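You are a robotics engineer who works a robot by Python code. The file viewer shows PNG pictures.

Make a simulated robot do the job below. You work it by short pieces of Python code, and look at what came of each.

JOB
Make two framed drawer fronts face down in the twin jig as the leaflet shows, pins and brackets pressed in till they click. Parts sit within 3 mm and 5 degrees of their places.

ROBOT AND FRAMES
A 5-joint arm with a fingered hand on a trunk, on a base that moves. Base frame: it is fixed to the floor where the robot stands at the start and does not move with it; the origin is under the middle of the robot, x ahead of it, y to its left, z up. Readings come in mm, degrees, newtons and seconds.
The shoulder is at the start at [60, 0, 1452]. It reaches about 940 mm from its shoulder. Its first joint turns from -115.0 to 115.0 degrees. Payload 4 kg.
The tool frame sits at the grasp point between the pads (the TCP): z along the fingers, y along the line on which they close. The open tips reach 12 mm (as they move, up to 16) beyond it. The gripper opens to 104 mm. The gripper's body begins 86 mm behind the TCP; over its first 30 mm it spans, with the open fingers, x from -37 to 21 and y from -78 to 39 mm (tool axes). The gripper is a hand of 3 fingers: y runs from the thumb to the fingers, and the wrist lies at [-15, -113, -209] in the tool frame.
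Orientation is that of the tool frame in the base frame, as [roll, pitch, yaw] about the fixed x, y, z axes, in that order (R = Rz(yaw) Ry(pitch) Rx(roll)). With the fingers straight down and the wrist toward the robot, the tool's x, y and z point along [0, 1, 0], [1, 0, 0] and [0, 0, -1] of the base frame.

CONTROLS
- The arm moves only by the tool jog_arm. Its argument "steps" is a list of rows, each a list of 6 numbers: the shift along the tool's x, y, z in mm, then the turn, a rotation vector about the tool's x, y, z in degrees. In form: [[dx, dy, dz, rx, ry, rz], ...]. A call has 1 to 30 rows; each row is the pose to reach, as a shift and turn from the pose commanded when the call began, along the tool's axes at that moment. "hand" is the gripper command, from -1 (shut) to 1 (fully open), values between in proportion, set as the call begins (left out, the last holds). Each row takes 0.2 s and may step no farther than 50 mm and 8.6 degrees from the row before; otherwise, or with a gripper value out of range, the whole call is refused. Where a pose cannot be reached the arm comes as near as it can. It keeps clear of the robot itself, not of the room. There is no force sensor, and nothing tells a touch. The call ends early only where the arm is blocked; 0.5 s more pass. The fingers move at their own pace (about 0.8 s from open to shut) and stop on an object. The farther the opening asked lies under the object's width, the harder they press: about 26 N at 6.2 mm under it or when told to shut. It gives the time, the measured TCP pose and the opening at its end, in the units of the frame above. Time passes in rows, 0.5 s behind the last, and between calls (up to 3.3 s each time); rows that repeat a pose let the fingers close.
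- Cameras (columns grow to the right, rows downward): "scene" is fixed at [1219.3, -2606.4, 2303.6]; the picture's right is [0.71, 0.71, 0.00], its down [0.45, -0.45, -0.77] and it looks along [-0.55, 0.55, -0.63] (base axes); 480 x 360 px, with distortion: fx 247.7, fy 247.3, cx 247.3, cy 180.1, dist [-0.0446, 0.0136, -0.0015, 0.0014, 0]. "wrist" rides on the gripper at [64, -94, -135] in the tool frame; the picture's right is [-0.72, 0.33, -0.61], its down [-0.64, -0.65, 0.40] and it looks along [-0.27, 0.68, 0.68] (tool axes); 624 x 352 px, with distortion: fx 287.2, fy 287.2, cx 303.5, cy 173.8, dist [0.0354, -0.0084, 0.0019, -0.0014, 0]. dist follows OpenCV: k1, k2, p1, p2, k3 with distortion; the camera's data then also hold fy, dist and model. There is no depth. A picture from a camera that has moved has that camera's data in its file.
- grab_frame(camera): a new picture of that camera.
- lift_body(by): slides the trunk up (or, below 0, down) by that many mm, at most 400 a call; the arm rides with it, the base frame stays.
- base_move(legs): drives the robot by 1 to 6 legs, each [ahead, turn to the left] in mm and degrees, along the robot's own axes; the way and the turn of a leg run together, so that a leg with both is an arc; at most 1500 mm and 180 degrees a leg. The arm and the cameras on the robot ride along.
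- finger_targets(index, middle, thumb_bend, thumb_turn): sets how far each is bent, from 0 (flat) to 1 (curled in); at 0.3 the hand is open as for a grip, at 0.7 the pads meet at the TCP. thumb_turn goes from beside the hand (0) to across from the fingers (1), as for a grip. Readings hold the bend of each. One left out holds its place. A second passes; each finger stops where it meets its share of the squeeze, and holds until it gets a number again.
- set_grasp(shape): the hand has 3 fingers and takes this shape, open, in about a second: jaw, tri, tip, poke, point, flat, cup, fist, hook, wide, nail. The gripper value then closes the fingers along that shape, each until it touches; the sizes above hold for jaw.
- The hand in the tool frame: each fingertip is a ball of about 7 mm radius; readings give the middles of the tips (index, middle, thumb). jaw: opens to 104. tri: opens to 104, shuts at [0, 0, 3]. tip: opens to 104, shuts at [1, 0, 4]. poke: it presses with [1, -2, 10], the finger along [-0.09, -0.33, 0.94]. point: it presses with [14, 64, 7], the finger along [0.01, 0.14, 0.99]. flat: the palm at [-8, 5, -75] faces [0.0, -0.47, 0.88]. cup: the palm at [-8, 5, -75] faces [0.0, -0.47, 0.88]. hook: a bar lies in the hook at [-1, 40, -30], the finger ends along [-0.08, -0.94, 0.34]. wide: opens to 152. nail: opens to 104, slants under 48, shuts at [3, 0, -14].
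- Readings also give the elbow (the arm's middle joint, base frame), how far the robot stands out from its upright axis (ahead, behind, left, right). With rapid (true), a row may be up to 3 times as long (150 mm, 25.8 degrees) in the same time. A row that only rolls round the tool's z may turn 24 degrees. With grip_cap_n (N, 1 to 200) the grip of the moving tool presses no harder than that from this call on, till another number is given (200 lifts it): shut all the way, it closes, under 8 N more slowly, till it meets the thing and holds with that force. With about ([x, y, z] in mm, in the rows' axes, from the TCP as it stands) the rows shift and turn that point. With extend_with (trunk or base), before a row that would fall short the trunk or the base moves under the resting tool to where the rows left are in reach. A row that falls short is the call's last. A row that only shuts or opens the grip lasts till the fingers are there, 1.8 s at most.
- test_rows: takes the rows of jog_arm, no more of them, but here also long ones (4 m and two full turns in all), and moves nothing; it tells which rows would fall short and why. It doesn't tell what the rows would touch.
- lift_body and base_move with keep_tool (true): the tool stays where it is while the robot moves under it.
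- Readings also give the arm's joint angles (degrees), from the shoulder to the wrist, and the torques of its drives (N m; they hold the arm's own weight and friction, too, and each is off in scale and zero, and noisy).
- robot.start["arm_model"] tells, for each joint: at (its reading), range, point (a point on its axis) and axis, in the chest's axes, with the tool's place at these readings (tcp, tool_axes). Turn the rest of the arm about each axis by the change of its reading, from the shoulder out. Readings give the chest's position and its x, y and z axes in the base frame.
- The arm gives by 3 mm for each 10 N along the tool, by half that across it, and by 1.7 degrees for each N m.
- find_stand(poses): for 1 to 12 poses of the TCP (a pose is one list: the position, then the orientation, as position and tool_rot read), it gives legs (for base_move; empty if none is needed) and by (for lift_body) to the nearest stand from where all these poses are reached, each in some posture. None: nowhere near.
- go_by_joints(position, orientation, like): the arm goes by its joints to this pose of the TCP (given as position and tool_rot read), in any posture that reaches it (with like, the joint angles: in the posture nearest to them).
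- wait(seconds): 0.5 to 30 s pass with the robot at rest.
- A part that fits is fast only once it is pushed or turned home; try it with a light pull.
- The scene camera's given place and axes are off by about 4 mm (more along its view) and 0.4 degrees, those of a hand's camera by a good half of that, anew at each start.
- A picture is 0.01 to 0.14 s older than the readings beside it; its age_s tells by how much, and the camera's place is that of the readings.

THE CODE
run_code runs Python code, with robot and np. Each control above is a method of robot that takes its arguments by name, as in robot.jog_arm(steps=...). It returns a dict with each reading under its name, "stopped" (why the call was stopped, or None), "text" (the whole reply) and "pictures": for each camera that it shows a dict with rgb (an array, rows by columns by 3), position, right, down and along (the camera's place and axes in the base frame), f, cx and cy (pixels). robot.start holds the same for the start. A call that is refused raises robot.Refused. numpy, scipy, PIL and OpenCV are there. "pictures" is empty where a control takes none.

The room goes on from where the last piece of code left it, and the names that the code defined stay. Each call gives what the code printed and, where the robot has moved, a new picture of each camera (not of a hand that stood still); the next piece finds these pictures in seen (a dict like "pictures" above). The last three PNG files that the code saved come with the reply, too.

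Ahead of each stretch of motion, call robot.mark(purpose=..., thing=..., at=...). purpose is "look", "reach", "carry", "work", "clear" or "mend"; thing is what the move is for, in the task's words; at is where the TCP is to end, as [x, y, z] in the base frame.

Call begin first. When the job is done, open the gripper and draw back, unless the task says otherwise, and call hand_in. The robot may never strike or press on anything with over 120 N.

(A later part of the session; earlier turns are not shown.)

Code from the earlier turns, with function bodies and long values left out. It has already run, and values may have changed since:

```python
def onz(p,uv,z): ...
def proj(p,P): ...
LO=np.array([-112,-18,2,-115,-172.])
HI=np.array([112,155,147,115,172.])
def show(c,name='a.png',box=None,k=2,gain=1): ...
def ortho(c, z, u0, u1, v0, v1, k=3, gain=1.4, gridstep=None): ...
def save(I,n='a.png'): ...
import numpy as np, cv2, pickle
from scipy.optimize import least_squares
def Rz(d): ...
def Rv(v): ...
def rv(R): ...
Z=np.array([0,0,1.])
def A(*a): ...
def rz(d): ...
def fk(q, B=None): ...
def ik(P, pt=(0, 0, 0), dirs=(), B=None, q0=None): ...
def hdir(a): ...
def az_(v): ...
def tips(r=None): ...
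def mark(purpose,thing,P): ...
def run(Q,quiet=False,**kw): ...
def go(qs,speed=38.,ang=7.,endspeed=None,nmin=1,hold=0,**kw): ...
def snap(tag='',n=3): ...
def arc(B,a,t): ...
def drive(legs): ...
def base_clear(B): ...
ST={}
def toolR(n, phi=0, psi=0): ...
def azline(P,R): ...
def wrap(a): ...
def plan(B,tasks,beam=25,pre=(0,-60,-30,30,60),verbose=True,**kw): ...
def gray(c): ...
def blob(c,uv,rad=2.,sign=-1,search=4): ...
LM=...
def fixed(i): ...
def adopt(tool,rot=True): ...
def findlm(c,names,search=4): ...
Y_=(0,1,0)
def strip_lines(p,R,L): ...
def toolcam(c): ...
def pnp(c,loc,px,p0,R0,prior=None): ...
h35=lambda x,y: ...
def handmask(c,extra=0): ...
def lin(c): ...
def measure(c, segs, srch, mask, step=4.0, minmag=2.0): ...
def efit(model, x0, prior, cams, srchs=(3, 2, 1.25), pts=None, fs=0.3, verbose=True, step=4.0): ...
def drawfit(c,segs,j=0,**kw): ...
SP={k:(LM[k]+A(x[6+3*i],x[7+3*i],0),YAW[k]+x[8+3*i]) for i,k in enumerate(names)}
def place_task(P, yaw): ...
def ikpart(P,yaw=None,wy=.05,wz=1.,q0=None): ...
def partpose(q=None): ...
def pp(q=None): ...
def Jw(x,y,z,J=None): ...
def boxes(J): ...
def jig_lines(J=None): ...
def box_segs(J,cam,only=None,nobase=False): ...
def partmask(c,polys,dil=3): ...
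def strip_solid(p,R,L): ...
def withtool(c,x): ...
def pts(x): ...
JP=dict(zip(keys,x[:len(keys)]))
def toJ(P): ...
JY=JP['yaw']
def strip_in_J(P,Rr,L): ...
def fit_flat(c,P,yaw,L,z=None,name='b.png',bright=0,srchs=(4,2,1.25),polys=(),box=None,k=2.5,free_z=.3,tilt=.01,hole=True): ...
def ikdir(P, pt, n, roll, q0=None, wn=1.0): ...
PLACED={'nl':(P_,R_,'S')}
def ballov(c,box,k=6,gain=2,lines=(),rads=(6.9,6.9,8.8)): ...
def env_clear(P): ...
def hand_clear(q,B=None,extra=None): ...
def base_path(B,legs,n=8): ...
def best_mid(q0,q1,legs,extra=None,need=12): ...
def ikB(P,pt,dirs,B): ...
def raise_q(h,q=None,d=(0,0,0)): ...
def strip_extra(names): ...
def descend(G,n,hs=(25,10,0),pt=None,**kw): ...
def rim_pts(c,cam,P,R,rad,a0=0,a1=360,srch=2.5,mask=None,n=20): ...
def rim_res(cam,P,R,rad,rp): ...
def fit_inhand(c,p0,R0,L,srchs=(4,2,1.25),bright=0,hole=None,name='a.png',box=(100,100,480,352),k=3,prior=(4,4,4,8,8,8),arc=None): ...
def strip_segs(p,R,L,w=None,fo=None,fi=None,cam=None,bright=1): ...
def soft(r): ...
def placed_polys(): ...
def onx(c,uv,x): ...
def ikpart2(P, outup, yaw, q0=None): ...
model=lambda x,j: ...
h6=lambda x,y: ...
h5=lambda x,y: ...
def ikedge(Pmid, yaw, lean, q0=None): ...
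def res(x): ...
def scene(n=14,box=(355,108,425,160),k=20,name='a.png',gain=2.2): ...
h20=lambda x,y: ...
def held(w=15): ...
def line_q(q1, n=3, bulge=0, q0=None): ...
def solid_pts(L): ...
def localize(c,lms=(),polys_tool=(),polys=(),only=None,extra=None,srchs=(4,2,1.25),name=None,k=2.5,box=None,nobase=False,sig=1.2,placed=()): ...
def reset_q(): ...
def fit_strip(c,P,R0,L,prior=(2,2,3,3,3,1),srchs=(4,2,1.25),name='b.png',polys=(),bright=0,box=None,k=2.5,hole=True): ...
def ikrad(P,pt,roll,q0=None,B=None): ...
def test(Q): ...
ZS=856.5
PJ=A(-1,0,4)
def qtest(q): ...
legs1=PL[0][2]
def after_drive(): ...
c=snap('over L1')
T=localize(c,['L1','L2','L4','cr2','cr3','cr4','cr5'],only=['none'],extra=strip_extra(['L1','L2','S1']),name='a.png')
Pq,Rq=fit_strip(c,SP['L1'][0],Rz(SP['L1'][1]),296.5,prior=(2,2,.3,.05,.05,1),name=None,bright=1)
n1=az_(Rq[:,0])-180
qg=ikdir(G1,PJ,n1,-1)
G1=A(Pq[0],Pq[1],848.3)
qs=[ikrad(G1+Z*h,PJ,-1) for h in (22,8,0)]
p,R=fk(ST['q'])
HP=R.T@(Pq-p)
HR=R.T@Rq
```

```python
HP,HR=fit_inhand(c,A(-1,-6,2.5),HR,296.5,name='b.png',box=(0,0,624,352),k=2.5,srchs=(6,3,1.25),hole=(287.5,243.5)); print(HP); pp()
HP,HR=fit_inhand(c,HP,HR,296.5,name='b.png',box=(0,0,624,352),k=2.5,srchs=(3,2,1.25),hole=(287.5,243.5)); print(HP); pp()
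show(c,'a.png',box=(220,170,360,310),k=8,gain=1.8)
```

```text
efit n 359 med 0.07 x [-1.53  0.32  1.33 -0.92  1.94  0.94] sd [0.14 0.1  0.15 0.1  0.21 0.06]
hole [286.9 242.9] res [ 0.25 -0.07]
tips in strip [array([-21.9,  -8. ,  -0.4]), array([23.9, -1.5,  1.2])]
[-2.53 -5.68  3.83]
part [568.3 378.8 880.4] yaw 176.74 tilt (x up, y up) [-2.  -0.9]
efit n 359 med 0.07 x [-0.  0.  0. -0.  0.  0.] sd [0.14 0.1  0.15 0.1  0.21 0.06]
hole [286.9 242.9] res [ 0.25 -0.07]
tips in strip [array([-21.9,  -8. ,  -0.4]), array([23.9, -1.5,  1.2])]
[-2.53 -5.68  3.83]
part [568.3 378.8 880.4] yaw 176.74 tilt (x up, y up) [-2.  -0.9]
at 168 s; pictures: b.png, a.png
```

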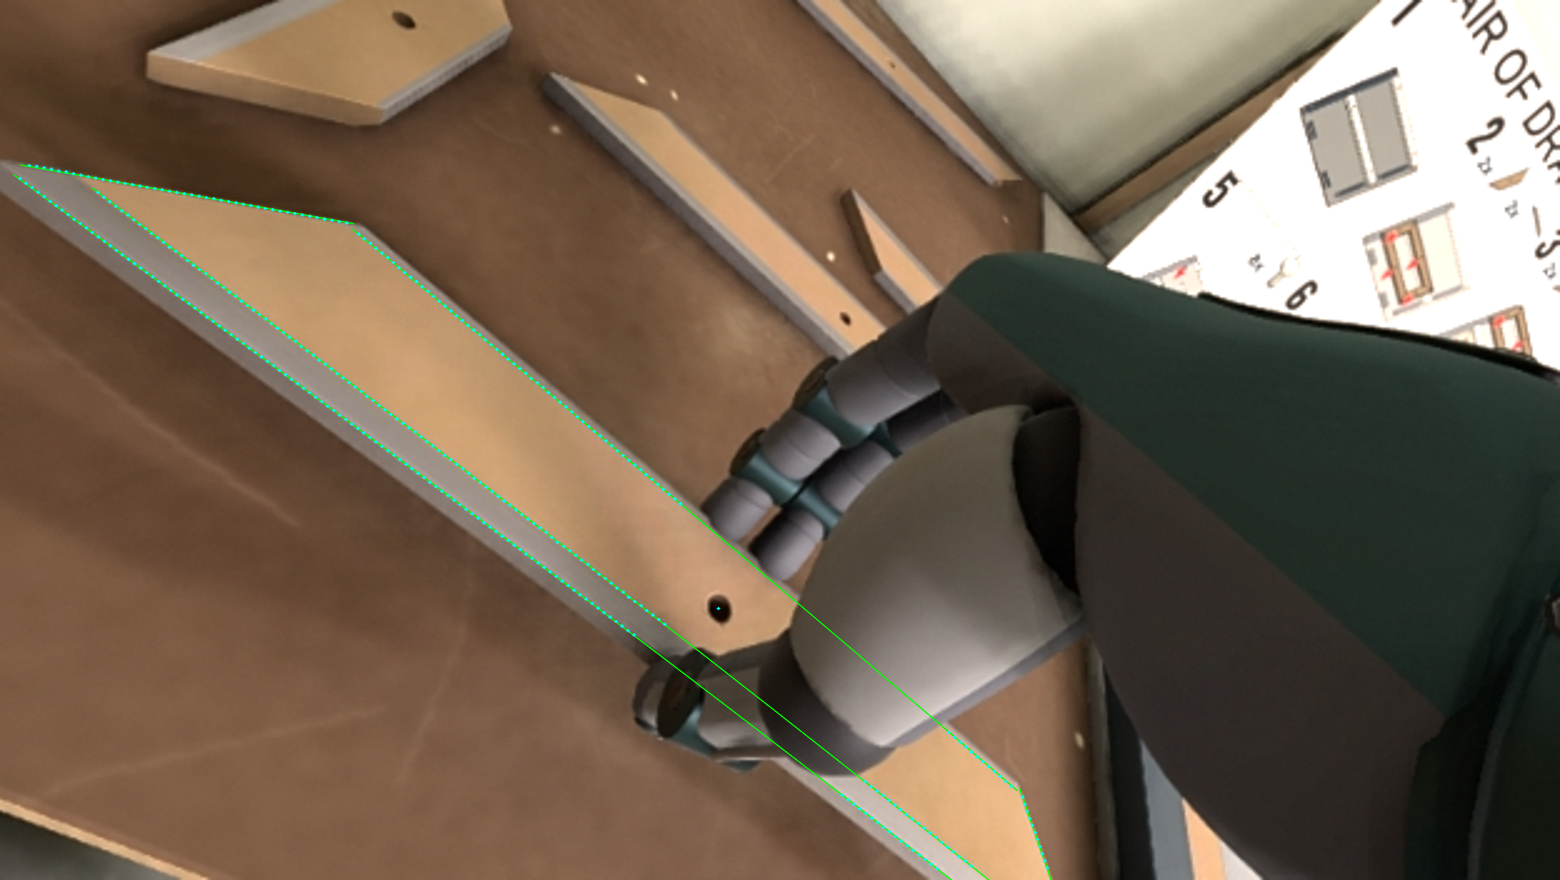

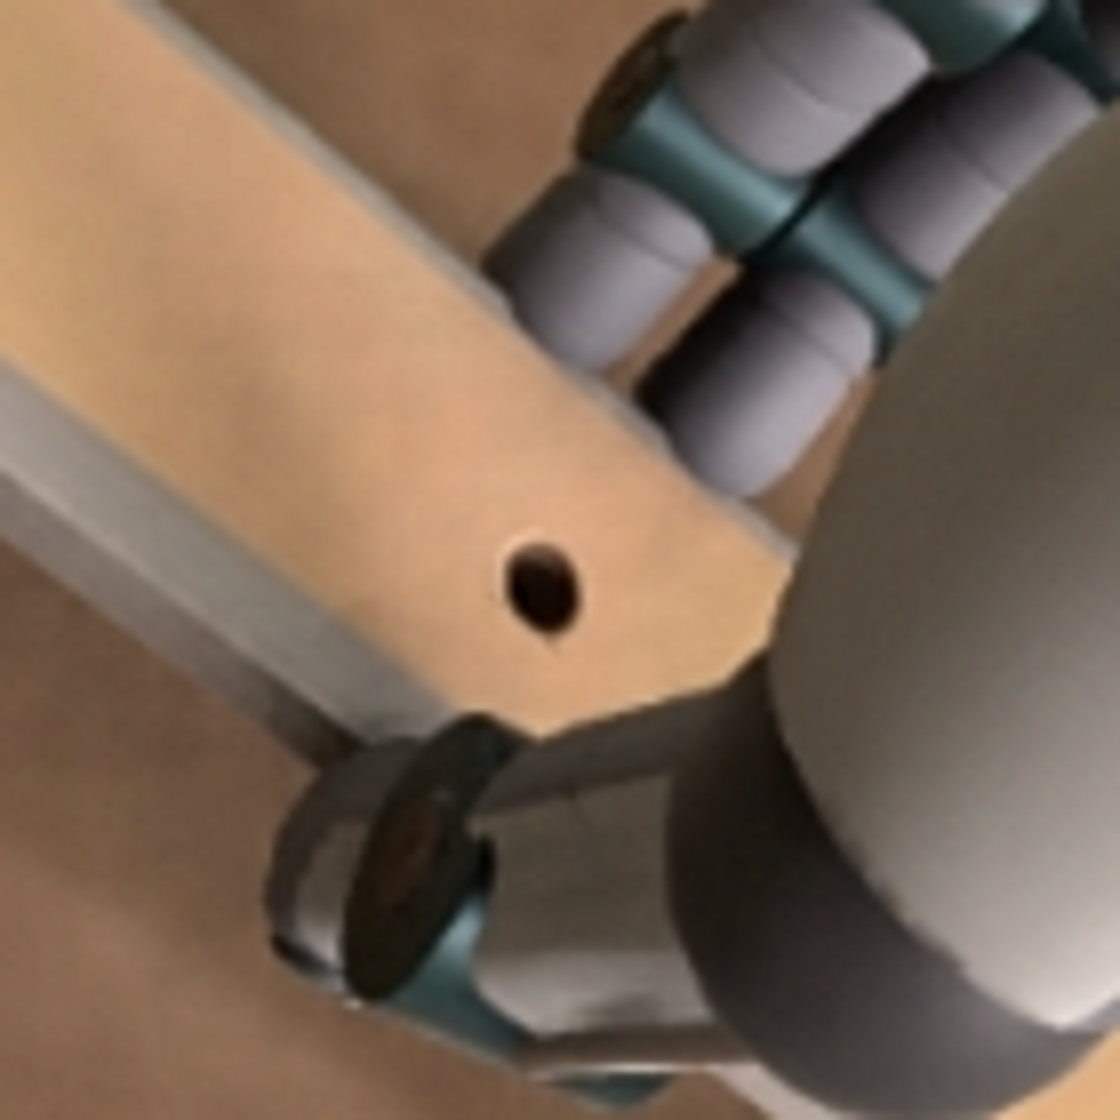

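```python
Pp=Jw(-129.0,-149.0,876)
PL=plan(ST['B'],[place_task(Pp,JY+180)],rho=(262,625),ts=np.arange(-130,131,1.))
B2,legs2=PL[0][1],PL[0][2]
dd=[(HR[:,2],Z,1),(HR[:,0],hdir(JY+180),1)]
q2=ikB(Pp+Z*6,HP,dd,B2); qtest(q2); qtest(ikB(Pp-Z*20,HP,dd,B2))
qm,cl=best_mid(ST['q'],q2,legs2,extra=solid_pts(296.5),need=0)
for f in (0,.5,1):
    qq=q2+(ST['q']-q2)*A(1-f,0,0,0,0); print(f,[toJ(fk(qq,b)[0]).round().tolist() for b in base_path(ST['B'],legs2,4)])
```

```text
cost 496
  legs [[413.0, -23.0]] B [177.  35. -99.] rho 286 j1 -100 clear 155
[-99.52  43.99 138.35 -38.38  -1.52] every row is in reach
[-99.52  49.31 136.1  -41.45  -1.52] every row is in reach
mid (1, 1, 0) len 750 clear 0
0 [[-107.0, 242.0, 886.0], [-99.0, 100.0, 886.0], [-106.0, -43.0, 886.0], [-126.0, -184.0, 886.0], [-161.0, -322.0, 886.0]]
0.5 [[-114.0, 332.0, 886.0], [-97.0, 190.0, 886.0], [-94.0, 47.0, 886.0], [-106.0, -96.0, 886.0], [-132.0, -236.0, 886.0]]
1 [[-142.0, 418.0, 886.0], [-116.0, 279.0, 886.0], [-104.0, 137.0, 886.0], [-107.0, -5.0, 886.0], [-123.0, -146.0, 886.0]]
at 168 s; pictures: scene, wrist
```

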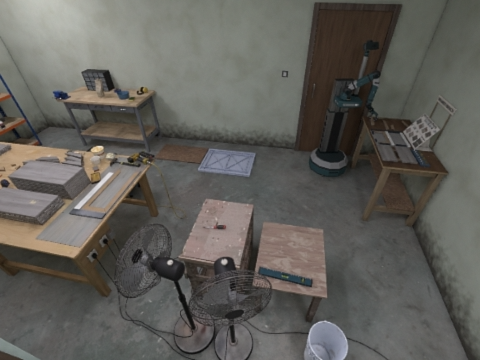

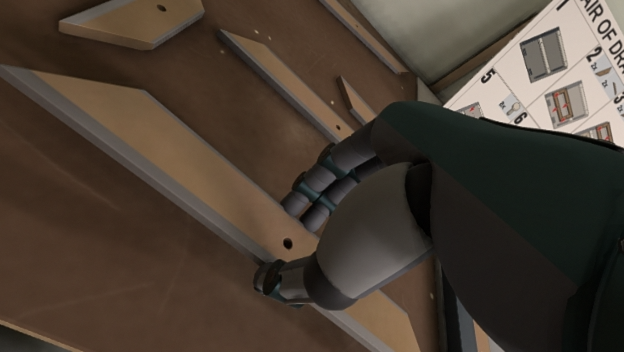

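```python
def legs_to(B,B1,f=.5):
    # two arcs from B to B1; f: share of the length in the first
    d=B1[:2]-B[:2]; dt=wrap(B1[2]-B[2]); best=None
    for sg in (1,-1):
        def res(x): 
            b=arc(arc(B,x[0]*f,x[1]),x[0]*(1-f),dt-x[1]); return b[:2]-B1[:2]
        o=least_squares(res,[sg*np.linalg.norm(d),dt/2]); x=o.x
        if np.abs(o.fun).max()<.5:
            cst=abs(x[0])+3*(abs(x[1])+abs(dt-x[1]))
            if best is None or cst<best[0]: best=(cst,[(x[0]*f,x[1]),(x[0]*(1-f),dt-x[1])])
    return best[1] if best else None
def stand_for(task,rho,j1):
    w,az=azline(*task); th=az+j1; s=w[:2]-rho*hdir(az)[:2]; b=s-60*hdir(th)[:2]; return A(b[0],b[1],th,ST['B'][3])
def carry_search(task,qfun,rhos,j1s,fs=(.25,.5,.75),extra=None,need=0,over=True,top=5,B=None,q0=None):
    B=ST['B'] if B is None else B; q0=ST['q'] if q0 is None else q0; out=[]
    for rho in rhos:
        b=stand_for(task,rho,-60); qr=qfun(b)
        for j1 in j1s:
            B1=stand_for(task,rho,j1); q1=qr+A(j1+60,0,0,0,0)
            if base_clear(B1)<10: continue
            for f in fs:
                lg=legs_to(B,B1,f)
                if lg is None or max(abs(t) for a,t in lg)>120: continue
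                Bs=base_path(B,lg,6)
                if min(base_clear(b_) for b_ in Bs[1:])<8: continue
                path=[(q0+(q1-q0)*t,B) for t in np.linspace(0,1,5)]+[(q1,b_) for b_ in Bs]
                P=np.array([fk(q,b_)[0] for q,b_ in path]); cl=min(hand_clear(q,b_,extra) for q,b_ in path[4:])
                off=max(0,525-P[:,0].min(),P[:,1].max()-560) if over else 0
                L=np.linalg.norm(np.diff(P,axis=0),axis=1).sum()
                out.append((L+.5*sum(abs(a)+3*abs(t) for a,t in lg)+20*off+50*max(0,need-cl),rho,j1,lg,B1,q1,cl,off,L))
    out.sort(key=lambda o:o[0])
    for o in out[:top]: print(round(o[0]),'rho',o[1],'j1',o[2],'legs',np.round(o[3],1).tolist(),'B',o[4][:3].round(),'clear',round(o[6]),'off',round(o[7]),'len',round(o[8]))
    return out
task=place_task(Pp,JY+180)
O=carry_search(task,lambda b:ikB(Pp+Z*7,HP,dd,b),(280,295,310,330),range(-98,-68,4),extra=solid_pts(296.5),need=0,top=8)
```

```text
779 rho 280 j1 -82 legs [[102.9, -22.3], [308.8, 16.8]] B [165.  35. -82.] clear 1 off 0 len 514
787 rho 280 j1 -82 legs [[206.2, -23.7], [206.2, 18.2]] B [165.  35. -82.] clear 1 off 0 len 518
798 rho 295 j1 -82 legs [[103.2, -26.5], [309.7, 21.0]] B [150.  35. -82.] clear 1 off 0 len 520
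809 rho 280 j1 -86 legs [[102.6, -18.1], [307.9, 8.7]] B [169.  35. -86.] clear 1 off 0 len 564
812 rho 295 j1 -82 legs [[206.8, -27.9], [206.8, 22.4]] B [150.  35. -82.] clear 1 off 0 len 530
818 rho 280 j1 -86 legs [[205.7, -20.5], [205.7, 11.0]] B [169.  35. -86.] clear 1 off 0 len 565
823 rho 310 j1 -82 legs [[103.7, -30.7], [311.0, 25.2]] B [135.  35. -82.] clear 1 off 0 len 531
827 rho 295 j1 -86 legs [[102.8, -22.3], [308.4, 12.9]] B [154.  35. -86.] clear 1 off 0 len 569
at 168 s; pictures: none, as the robot has not moved
```

```python
o=O[2]; legs2,B2,q2=o[3],o[4],o[5]
go([q2],speed=20); held(); print(tips())
c=snap('L1 carry'); p,R=fit_inhand(c,HP,HR,296.5,name=None); print(p-HP,rv(HR.T@R)); HP,HR=p,R
```

```text
t 169.2 tcp [575.7 442.4 882.3] read-cmd [ 0.1  1.1 -2.2] [ 0.  0. -0.] dq [ 0.   0.8 -0.  -1.3 -0.2] w 26.9 cz 1233.0 tq [  0.07 -14.26  -3.1   -0.61   0.11]
[[  5.4  16.3   3.7]
 [-10.5  17.    4. ]
 [ -0.9 -29.6   3. ]]
efit n 349 med 0.12 x [ 0.36 -0.22 -0.19 -0.08  0.58 -0.28] sd [0.13 0.1  0.14 0.1  0.21 0.06]
hole [286.7 242.6] res [0.07 0.06]
tips in strip [array([-22.1,  -7.8,  -0.8]), array([23.7, -1. ,  1.3])]
[ 0.36 -0.22 -0.19] [-0.08  0.58 -0.28]
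at 169 s; pictures: scene, wrist
```

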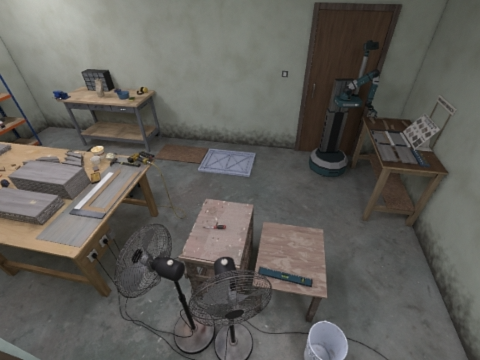

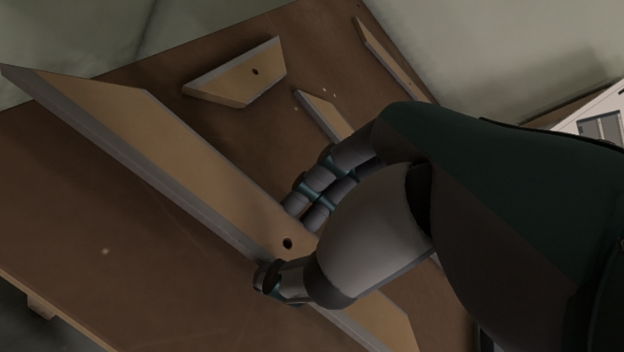

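```python
pp()
drive(legs2); after_drive(); held(); print(tips())
c=snap('L1 over bay'); p,R=fit_inhand(c,HP,HR,296.5,name='b.png',box=(0,0,624,352),k=2.5); print(p-HP,rv(HR.T@R)); HP,HR=p,R
T=localize(c,['bML','bMR','bBL','bBR','fM','fB'],polys_tool=[strip_solid(HP,HR,296.5)],polys=placed_polys(),placed=['nl','nb'],name='a.png'); adopt(T); pp(); strip_in_J(*partpose(),296.5)
```

```text
part [570.  438.4 880.9] yaw -173.53 tilt (x up, y up) [-1.2  0. ]
base [ 148.    34.4  -81.9 1234.4] off [-2.1 -0.5 -0.1 -0.2]
t 172.7 tcp [559.6  -9.6 883.4] read-cmd [-0.   0.  -0.9] [-0.  0. -0.] dq [-0.1  0.7  0.1 -1.3  0. ] w 26.9 cz 1234.4 tq [  1.01 -14.67  -2.97  -0.57   0.02]
[[  5.4  16.3   3.7]
 [-10.5  17.    4. ]
 [ -0.9 -29.6   3. ]]
efit n 352 med 0.07 x [-0.08  0.31  0.24  0.13 -0.03 -0.08] sd [0.14 0.1  0.16 0.1  0.22 0.06]
hole [286.7 242.3] res [0.08 0.08]
tips in strip [array([-21.8,  -7.9,  -0.5]), array([24. , -1.1,  1.5])]
[-0.08  0.31  0.24] [ 0.13 -0.03 -0.08]
[('bML', [0.0, -0.6])]
efit n 278 med 0.18 x [ 0.86  0.64 -1.06 -0.06 -0.03 -0.09] sd [0.13 0.15 0.15 0.06 0.05 0.07]
dp [ 0.2  0.2 -2.7] dR [-0.15 -0.68 -0.03]
part [555.3 -12.5 880. ] yaw -179.37 tilt (x up, y up) [-1.2  0.2]
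corners in jig frame [[-150.3, -297.9, 880.1], [-113.8, -262.1, 880.8], [-111.9, -38.0, 880.0], [-147.7, -1.4, 879.1]]
at 173 s; pictures: scene, wrist, b.png, a.png
```

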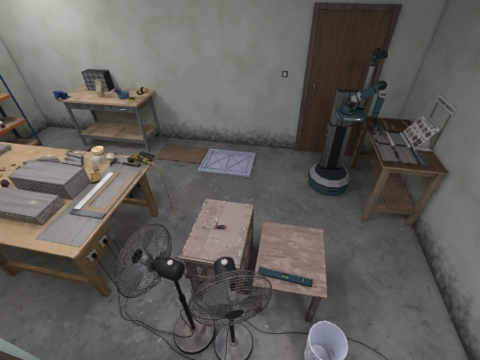

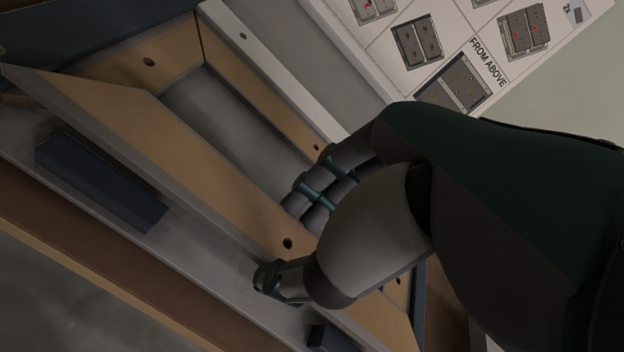

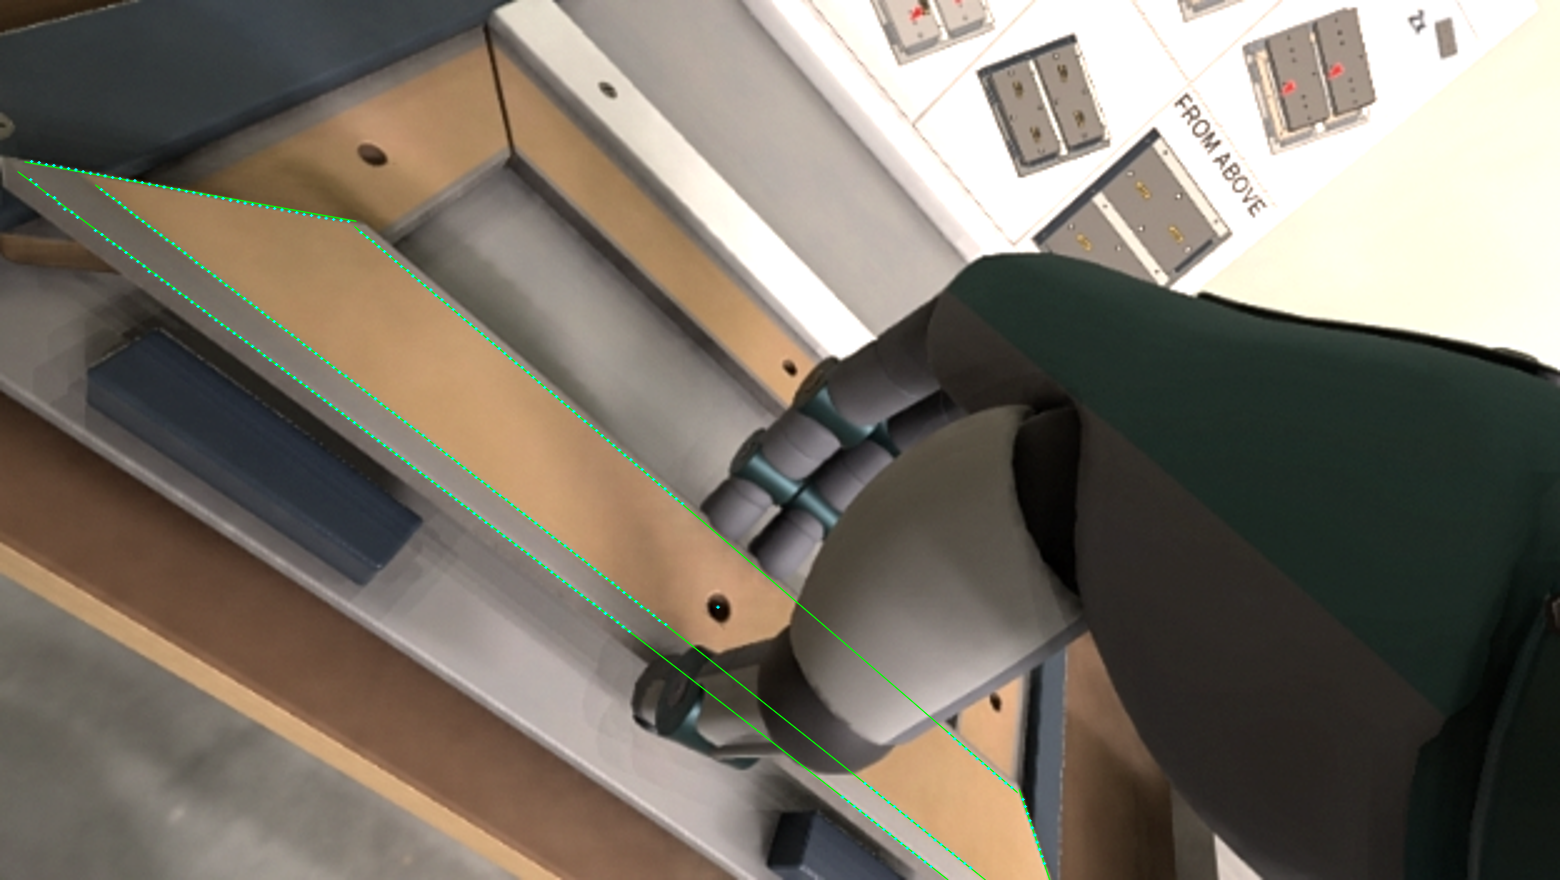

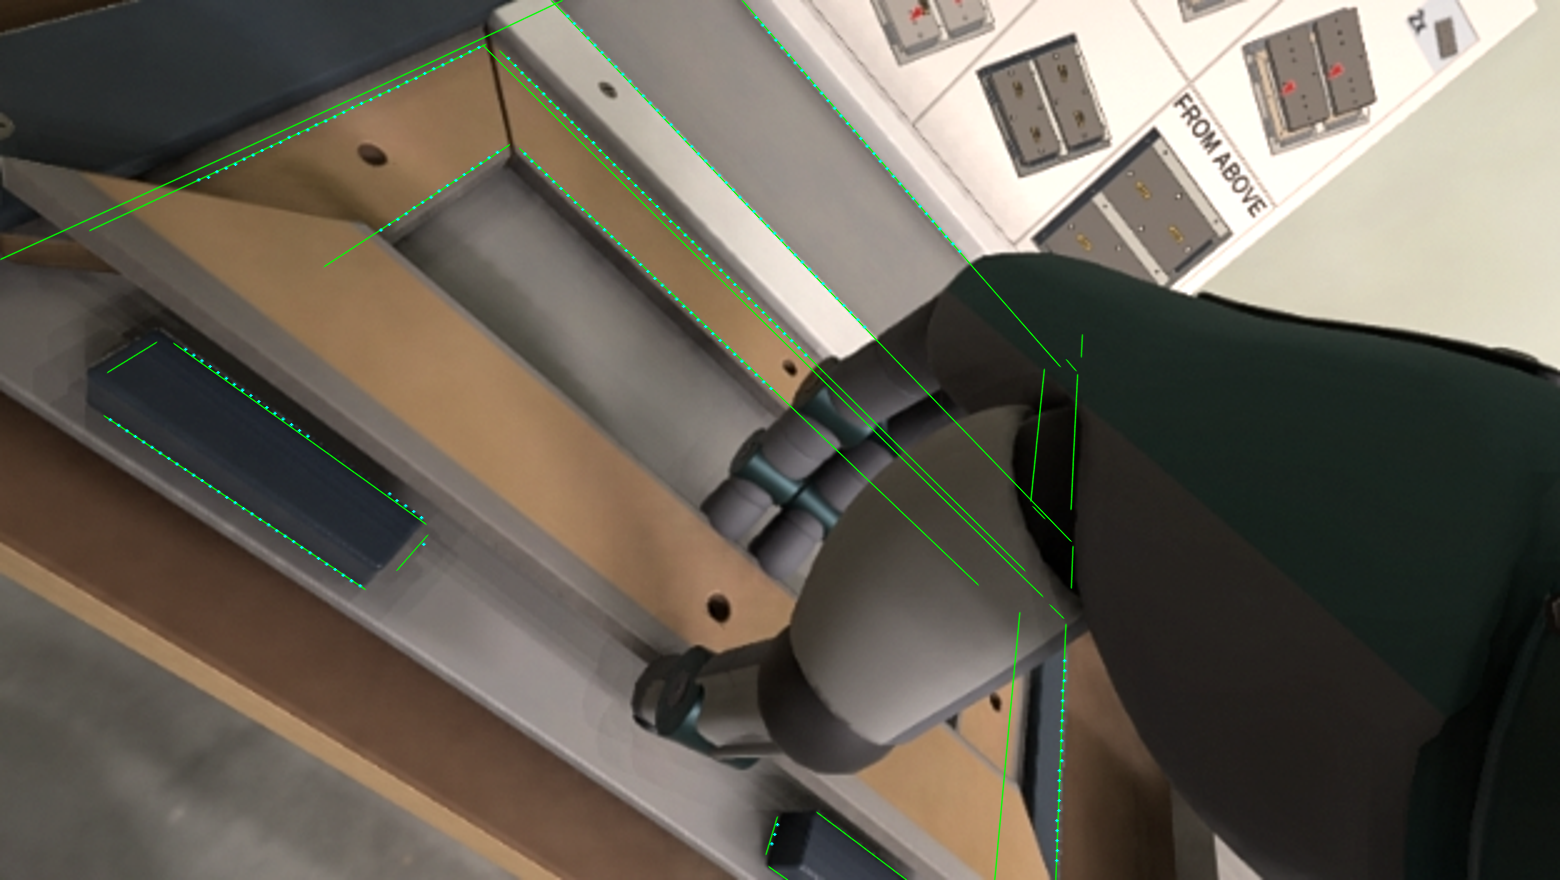

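```python
def hole_px(c,P,rad=3.1,search=6,cam=None):
    f_=cam or fixed(c); a=proj(f_,P)[0]; b=blob(c,a,rad=287*rad*.85/np.linalg.norm(P-f_['position']),search=search)
    if b is None: return None
    Pz=onz(f_,b,P[2])
    for sr in (2.,1.25):
        rp=rim_pts(c,f_,Pz,np.eye(3),rad,srch=sr,n=24)
        if len(rp)<8: return Pz
        o=least_squares(lambda x:rim_res(f_,Pz+A(x[0],x[1],0),np.eye(3),rad+x[2],rp),[0,0,0],loss='soft_l1',f_scale=.3); Pz=Pz+A(o.x[0],o.x[1],0)
    hole_px.r=rad+o.x[2]; return Pz
for k in('nl','nb','nr'):
    P=PLACED[k][0].copy(); P[2]=ZS; h=hole_px(c,P); print(k,toJ(h).round(2),hole_px.r)
f_=fixed(c); save(ortho(f_,861.3,500,720,-190,170,k=4,gridstep=20,gain=1.8),'a.png'); print(toJ(f_['position']))
```

```text
nl [-75.41 -18.   856.5 ] 3.267598046239451
nb [ -19.  -147.8  856.5] 3.043001617729356
nr [ -73.96 -278.4   856.5 ] 2.8858234078091765
[-217.15  -82.61 1017.05]
at 173 s; pictures: a.png
```

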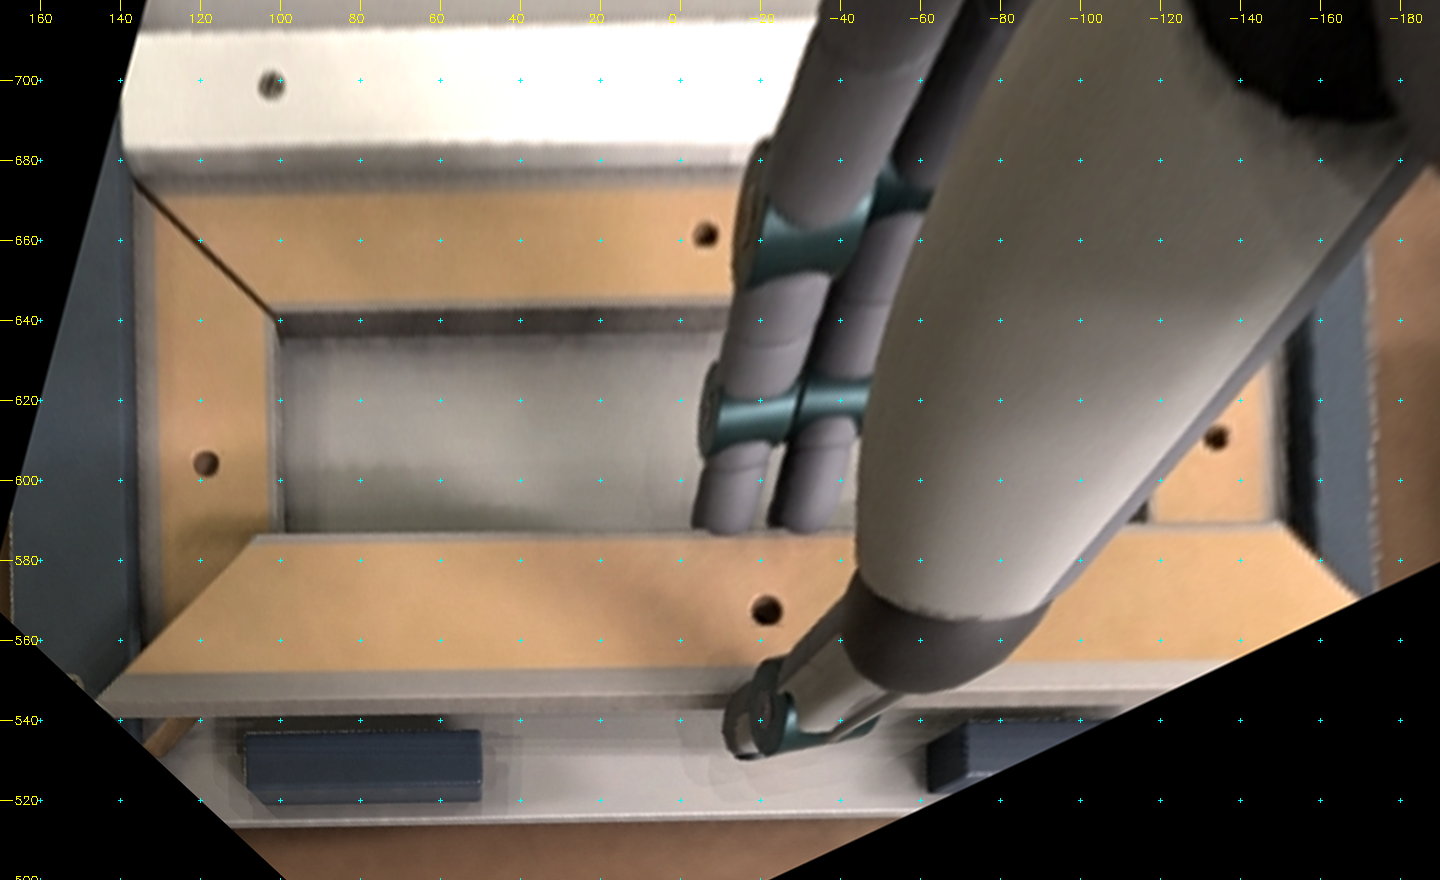

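```python
for k,P in dict(nl=(-75.1,-18.0),nb=(-18.7,-148.0),nr=(-73.7,-278.7)).items(): PLACED[k]=(Jw(*P,ZS),)+PLACED[k][1:]
def ikyaw(P,yaw,q0=None,wt=1.):
    # hole to P, exact yaw, level across the strip; the tilt along it is what is left over
    P=np.array(P,float)
    def res(q):
        p,R=fk(q); Rr=R@HR; return np.r_[(p+R@HP-P)*5,wrap(az_(Rr[:,0])-yaw)*wt,57.3*Rr[2,0],57.3*Rr[2,1]*.02]
    return least_squares(res,ST['q'] if q0 is None else q0,bounds=(LO,HI)).x
q1=ikyaw(Jw(-127.6,-150.2,873.5),JY+180); pp(q1); strip_in_J(*partpose(q1),296.5)
go([q1],speed=5,endspeed=2); held()
def look_held(tag,L=296.5,placed=('nl','nb'),lms=('bML','bMR','bBL','bBR','fM','fB'),names=('a.png',None),only=None):
    global HP,HR,c
    c=snap(tag); p,R=fit_inhand(c,HP,HR,L,name=names[1],box=(0,0,624,352),k=2.5); print('in hand change',p-HP,rv(HR.T@R)); HP,HR=p,R
    T=localize(c,list(lms),polys_tool=[strip_solid(HP,HR,L)],polys=placed_polys(),placed=list(placed),name=names[0],only=only); adopt(T); pp(); P_,R_=partpose(); print('hole J',toJ(P_).round(2)); strip_in_J(P_,R_,L)
look_held('L1 low')
```

```text
part [558.6 -12.8 873.5] yaw -178.87 tilt (x up, y up) [0.  0.5]
corners in jig frame [[-145.7, -298.4, 874.9], [-109.5, -262.2, 874.5], [-109.5, -38.2, 872.5], [-145.7, -2.0, 872.1]]
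t 173.8 tcp [564.5 -11.2 876.7] read-cmd [ 0.3 -0.9 -0.5] [ 0.2 -0.  -0. ] dq [-0.2  0.7  0.2 -1.5  0.1] w 26.9 cz 1233.6 tq [ -0.24 -14.56  -3.09  -0.49   0.12]
efit n 349 med 0.08 x [-0.04 -0.02 -0.01 -0.04 -0.02 -0.02] sd [0.14 0.11 0.16 0.1  0.23 0.06]
hole [286.7 242.5] res [0.15 0.03]
tips in strip [array([-21.8,  -7.9,  -0.5]), array([24. , -1.1,  1.5])]
in hand change [-0.04 -0.02 -0.01] [-0.04 -0.02 -0.02]
[('bML', [-0.7, -0.2])]
efit n 288 med 0.14 x [ 0.72  0.4  -0.28 -0.09 -0.07 -0.13] sd [0.13 0.13 0.15 0.05 0.05 0.07]
dp [ 0.3 -0.4 -2.6] dR [-0.03 -0.9  -0.16]
part [558.7 -13.3 873.5] yaw -179.03 tilt (x up, y up) [-0.2  0.4]
hole J [-127.53 -150.8   873.54]
corners in jig frame [[-146.0, -299.0, 874.5], [-109.7, -262.9, 874.3], [-109.1, -38.8, 872.9], [-145.2, -2.5, 872.5]]
at 174 s; pictures: scene, wrist, a.png
```

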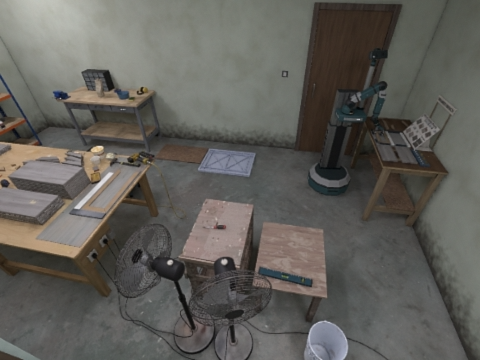

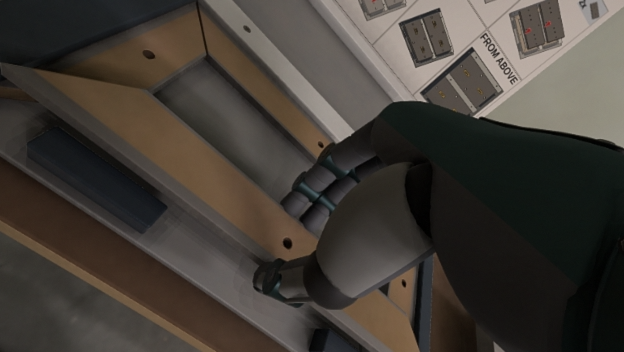

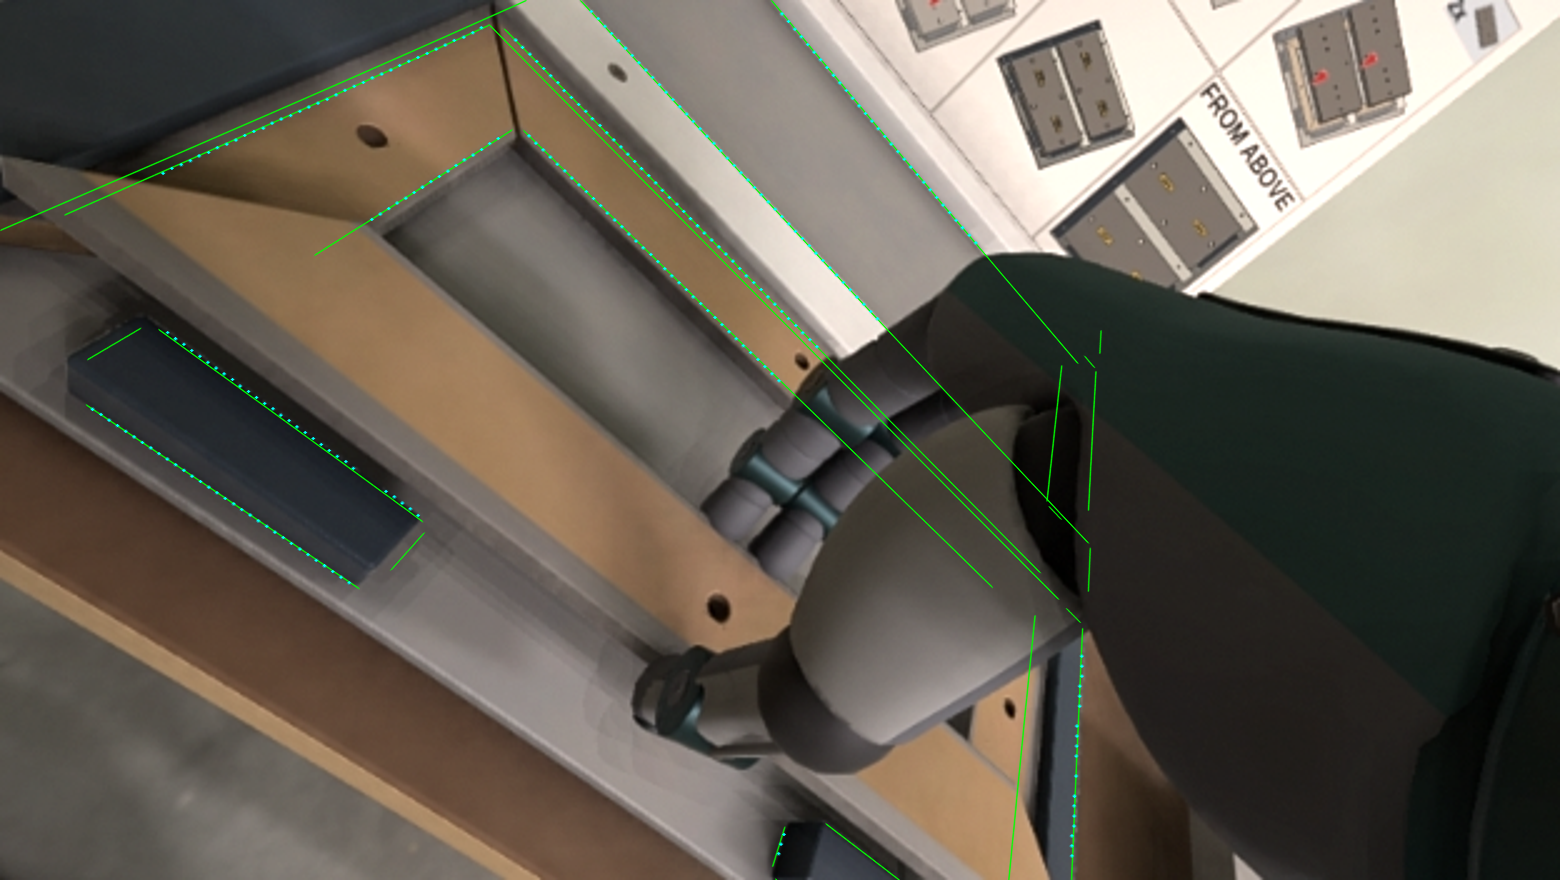

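```python
qa=ikyaw(Jw(-127.6,-151,868.5),JY+180); qb=ikyaw(Jw(-128.9,-151,867.3),JY+180,qa); qc=ikyaw(Jw(-128.9,-151,861.8),JY+180,qb)
run([(ST['q']+qa)/2,qa,qb,qb*.65+qc*.35,qb*.3+qc*.7,qc]); held(); print(tips())
c=snap('L1 left in'); show(c,'b.png',k=2.5,gain=1.6)
```

```text
t 175.4 tcp [562.3 -11.7 865.5] read-cmd [-0.7 -0.7  0. ] [0.1 0.6 0.2] dq [-0.1  0.4 -0.1 -0.7  0.3] w 25.9 cz 1233.7 tq [  0.17 -13.1   -2.71  -0.05   0.02]
[[  5.4  16.3   3.7]
 [-10.5  17.    4. ]
 [ -1.8 -28.9   3.1]]
at 175 s; pictures: scene, wrist, b.png
```

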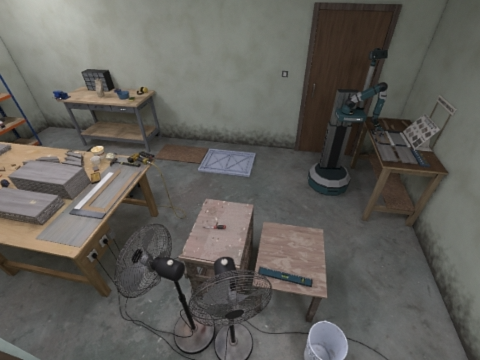

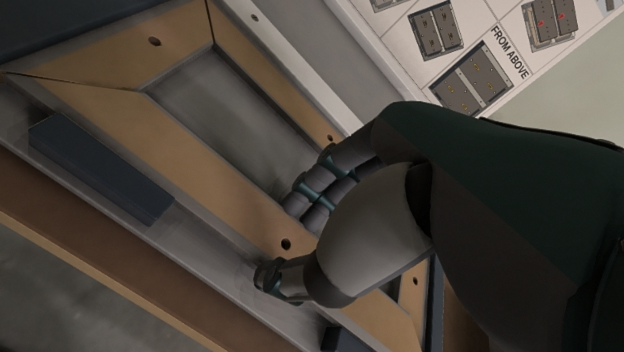

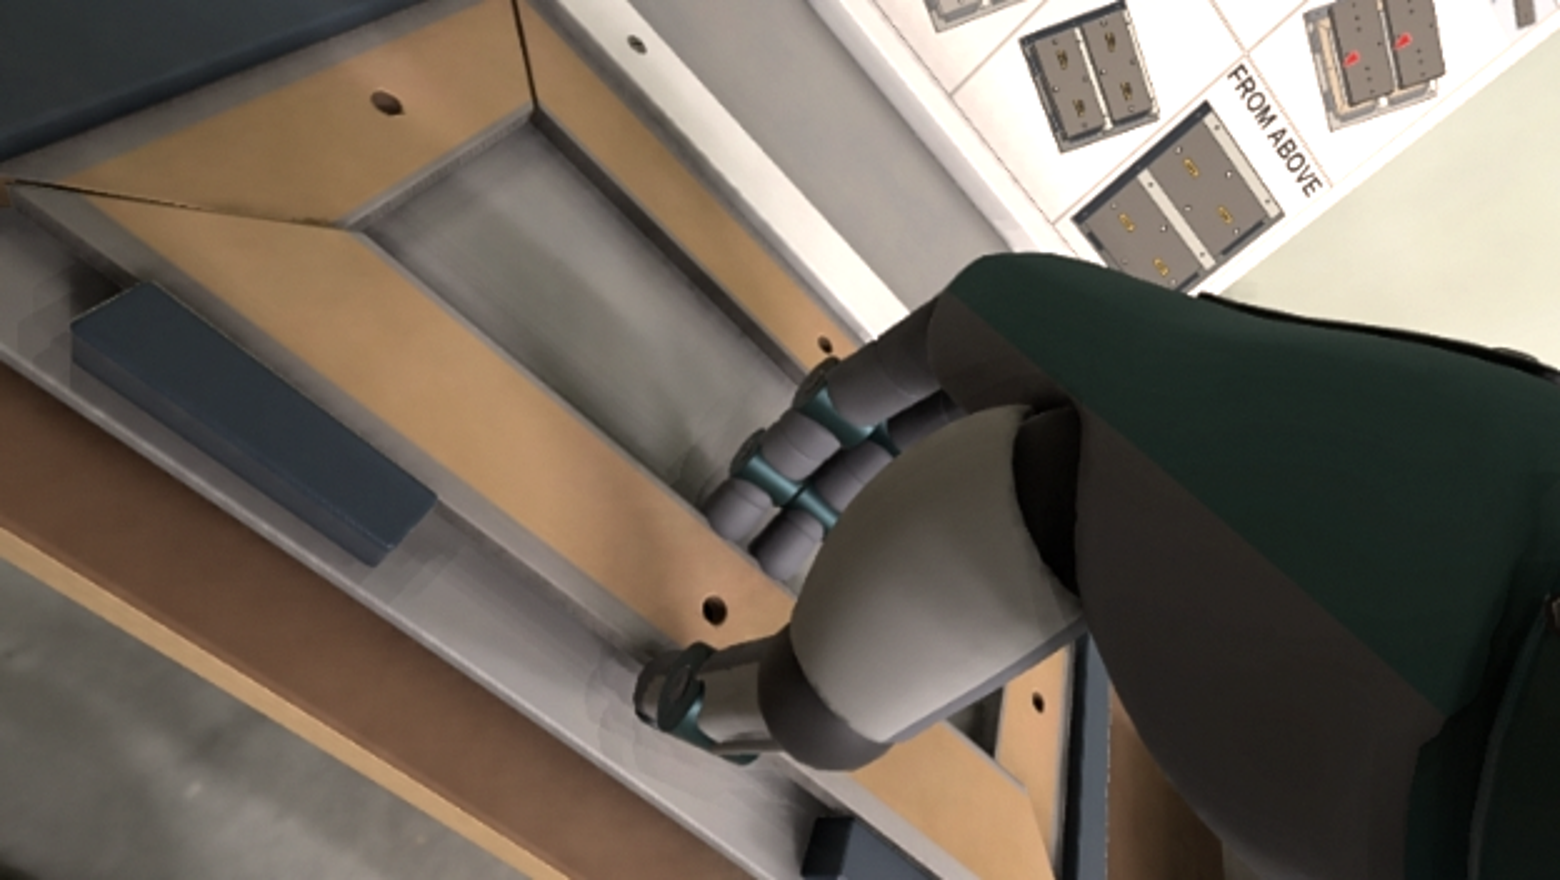

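```python
T=localize(c,['bML'],polys_tool=[strip_solid(HP,HR,296.5)],polys=placed_polys(),placed=['nl','nb']); adopt(T)
def stop_polys(): return [np.array([Jw(x,y,z) for x in b[:2] for y in b[2:4] for z in (848,b[4])]) for k,b in boxes(JP).items() if k.startswith('front')]
Pr,Rr=fit_strip(c,partpose()[0],Rz(JY+180)@Rv([1.7,0,0]),296.5,prior=(2,2,2,1,3,1),polys=stop_polys())
for k in('nl','nb','nr'): h=hole_px(c,PLACED[k][0]); print(k,toJ(h).round(2),hole_px.r)
print(toJ(partpose()[0]))
```

```text
[('bML', [-1.0, -0.7])]
efit n 266 med 0.14 x [ 0.65  0.13 -0.56 -0.06 -0.09 -0.19] sd [0.11 0.11 0.14 0.05 0.05 0.06]
dp [ 0.8 -0.4 -1.5] dR [ 0.06 -0.52 -0.28]
efit n 282 med 0.13 x [-0.21 -0.52 -1.73  0.16  4.54 -0.24] sd [0.11 0.13 0.17 0.11 0.29 0.06]
hole J [-128.61 -151.49  861.28] yaw J 179.9 tilt (x up, y up) [-4.5  1.8]
corners in jig frame [[-147.3, -299.6, 864.6], [-111.1, -263.5, 866.3], [-110.1, -39.5, 859.1], [-146.0, -3.3, 855.1]]
nl [-75.48 -18.14 856.5 ] 3.2440429115068423
nb [ -19.09 -147.79  856.5 ] 3.0403325784256707
nr [ -73.9  -278.34  856.5 ] 3.0038611433260454
[-128.39 -150.98  863.01]
at 175 s; pictures: b.png
```

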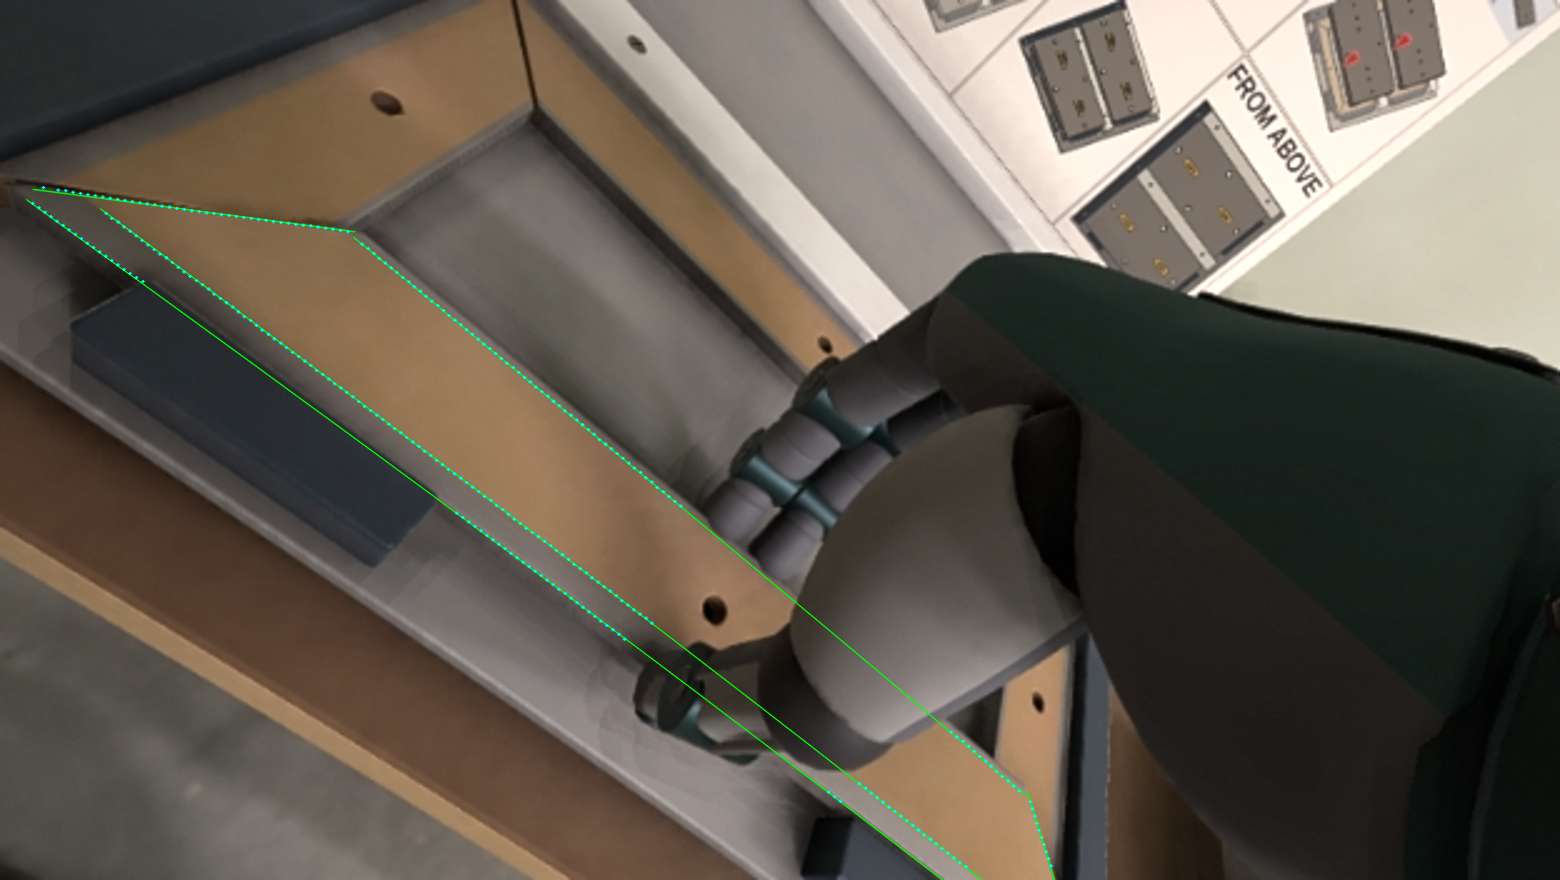

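```python
def shift_q(dJ,q=None,wy=.5):
    q=ST['q'] if q is None else q; p,R=fk(q); return ik(p+rz(JY)@np.array(dJ,float),dirs=[((0,0,1),R[:,2],.5),(Y_,R[:,1],wy)],q0=q)
qa=shift_q((-.3,3.4,0)); qb=shift_q((-.3,3.2,-3.2))
print(az_(fk(qa)[1][:,1])-az_(fk(ST['q'])[1][:,1]))
run([(ST['q']+qa)/2,qa,qa,(qa+qb)/2,qb]); print(tips())
c=snap('L1 slid'); show(c,'a.png',k=2.5,gain=1.6)
T=localize(c,['bML'],polys_tool=[strip_solid(HP,HR,296.5)],polys=placed_polys(),placed=['nl','nb']); adopt(T)
Pr,Rr=fit_strip(c,Jw(-128.8,-148.7,858.5),Rz(JY+180)@Rv([.9,2,0]),296.5,prior=(2,2,2,2,3,1),polys=stop_polys())
for k in('nl','nb','nr'): h=hole_px(c,PLACED[k][0]-Z*.6); print(k,toJ(h).round(2),hole_px.r)
```

```text
0.1430767907438273
t 176.8 tcp [562.  -10.2 863.7] read-cmd [-1.2 -2.3  0.3] [0.1 0.2 0. ] dq [ 0.   0.1  0.  -0.4  0.2] w 26.8 cz 1233.7 tq [ -0.4  -11.36  -0.79   0.42   0.02]
[[  5.4  16.3   3.7]
 [-10.5  17.    4. ]
 [ -1.8 -28.9   3.1]]
[('bML', [-0.8, 0.6])]
efit n 261 med 0.14 x [ 1.31  0.76 -0.03 -0.12 -0.08 -0.15] sd [0.11 0.11 0.15 0.05 0.04 0.06]
dp [ 1.  -1.9 -0. ] dR [ 0.01 -0.48 -0.41]
efit n 287 med 0.11 x [ 0.05 -1.17  2.82  0.86 -0.03 -0.11] sd [0.1  0.13 0.15 0.1  0.24 0.06]
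hole J [-128.78 -149.87  861.32] yaw J 179.91 tilt (x up, y up) [-2.   1.8]
corners in jig frame [[-147.3, -298.0, 865.2], [-111.0, -261.9, 865.4], [-110.4, -37.9, 858.5], [-146.5, -1.7, 856.2]]
nl [-74.94 -17.87 855.9 ] 3.284266549664371
nb [ -18.4  -148.61  855.9 ] 2.639173372789741
nr [ -73.35 -279.17  855.9 ] 3.1336946821482763
at 177 s; pictures: scene, wrist, a.png, b.png
```

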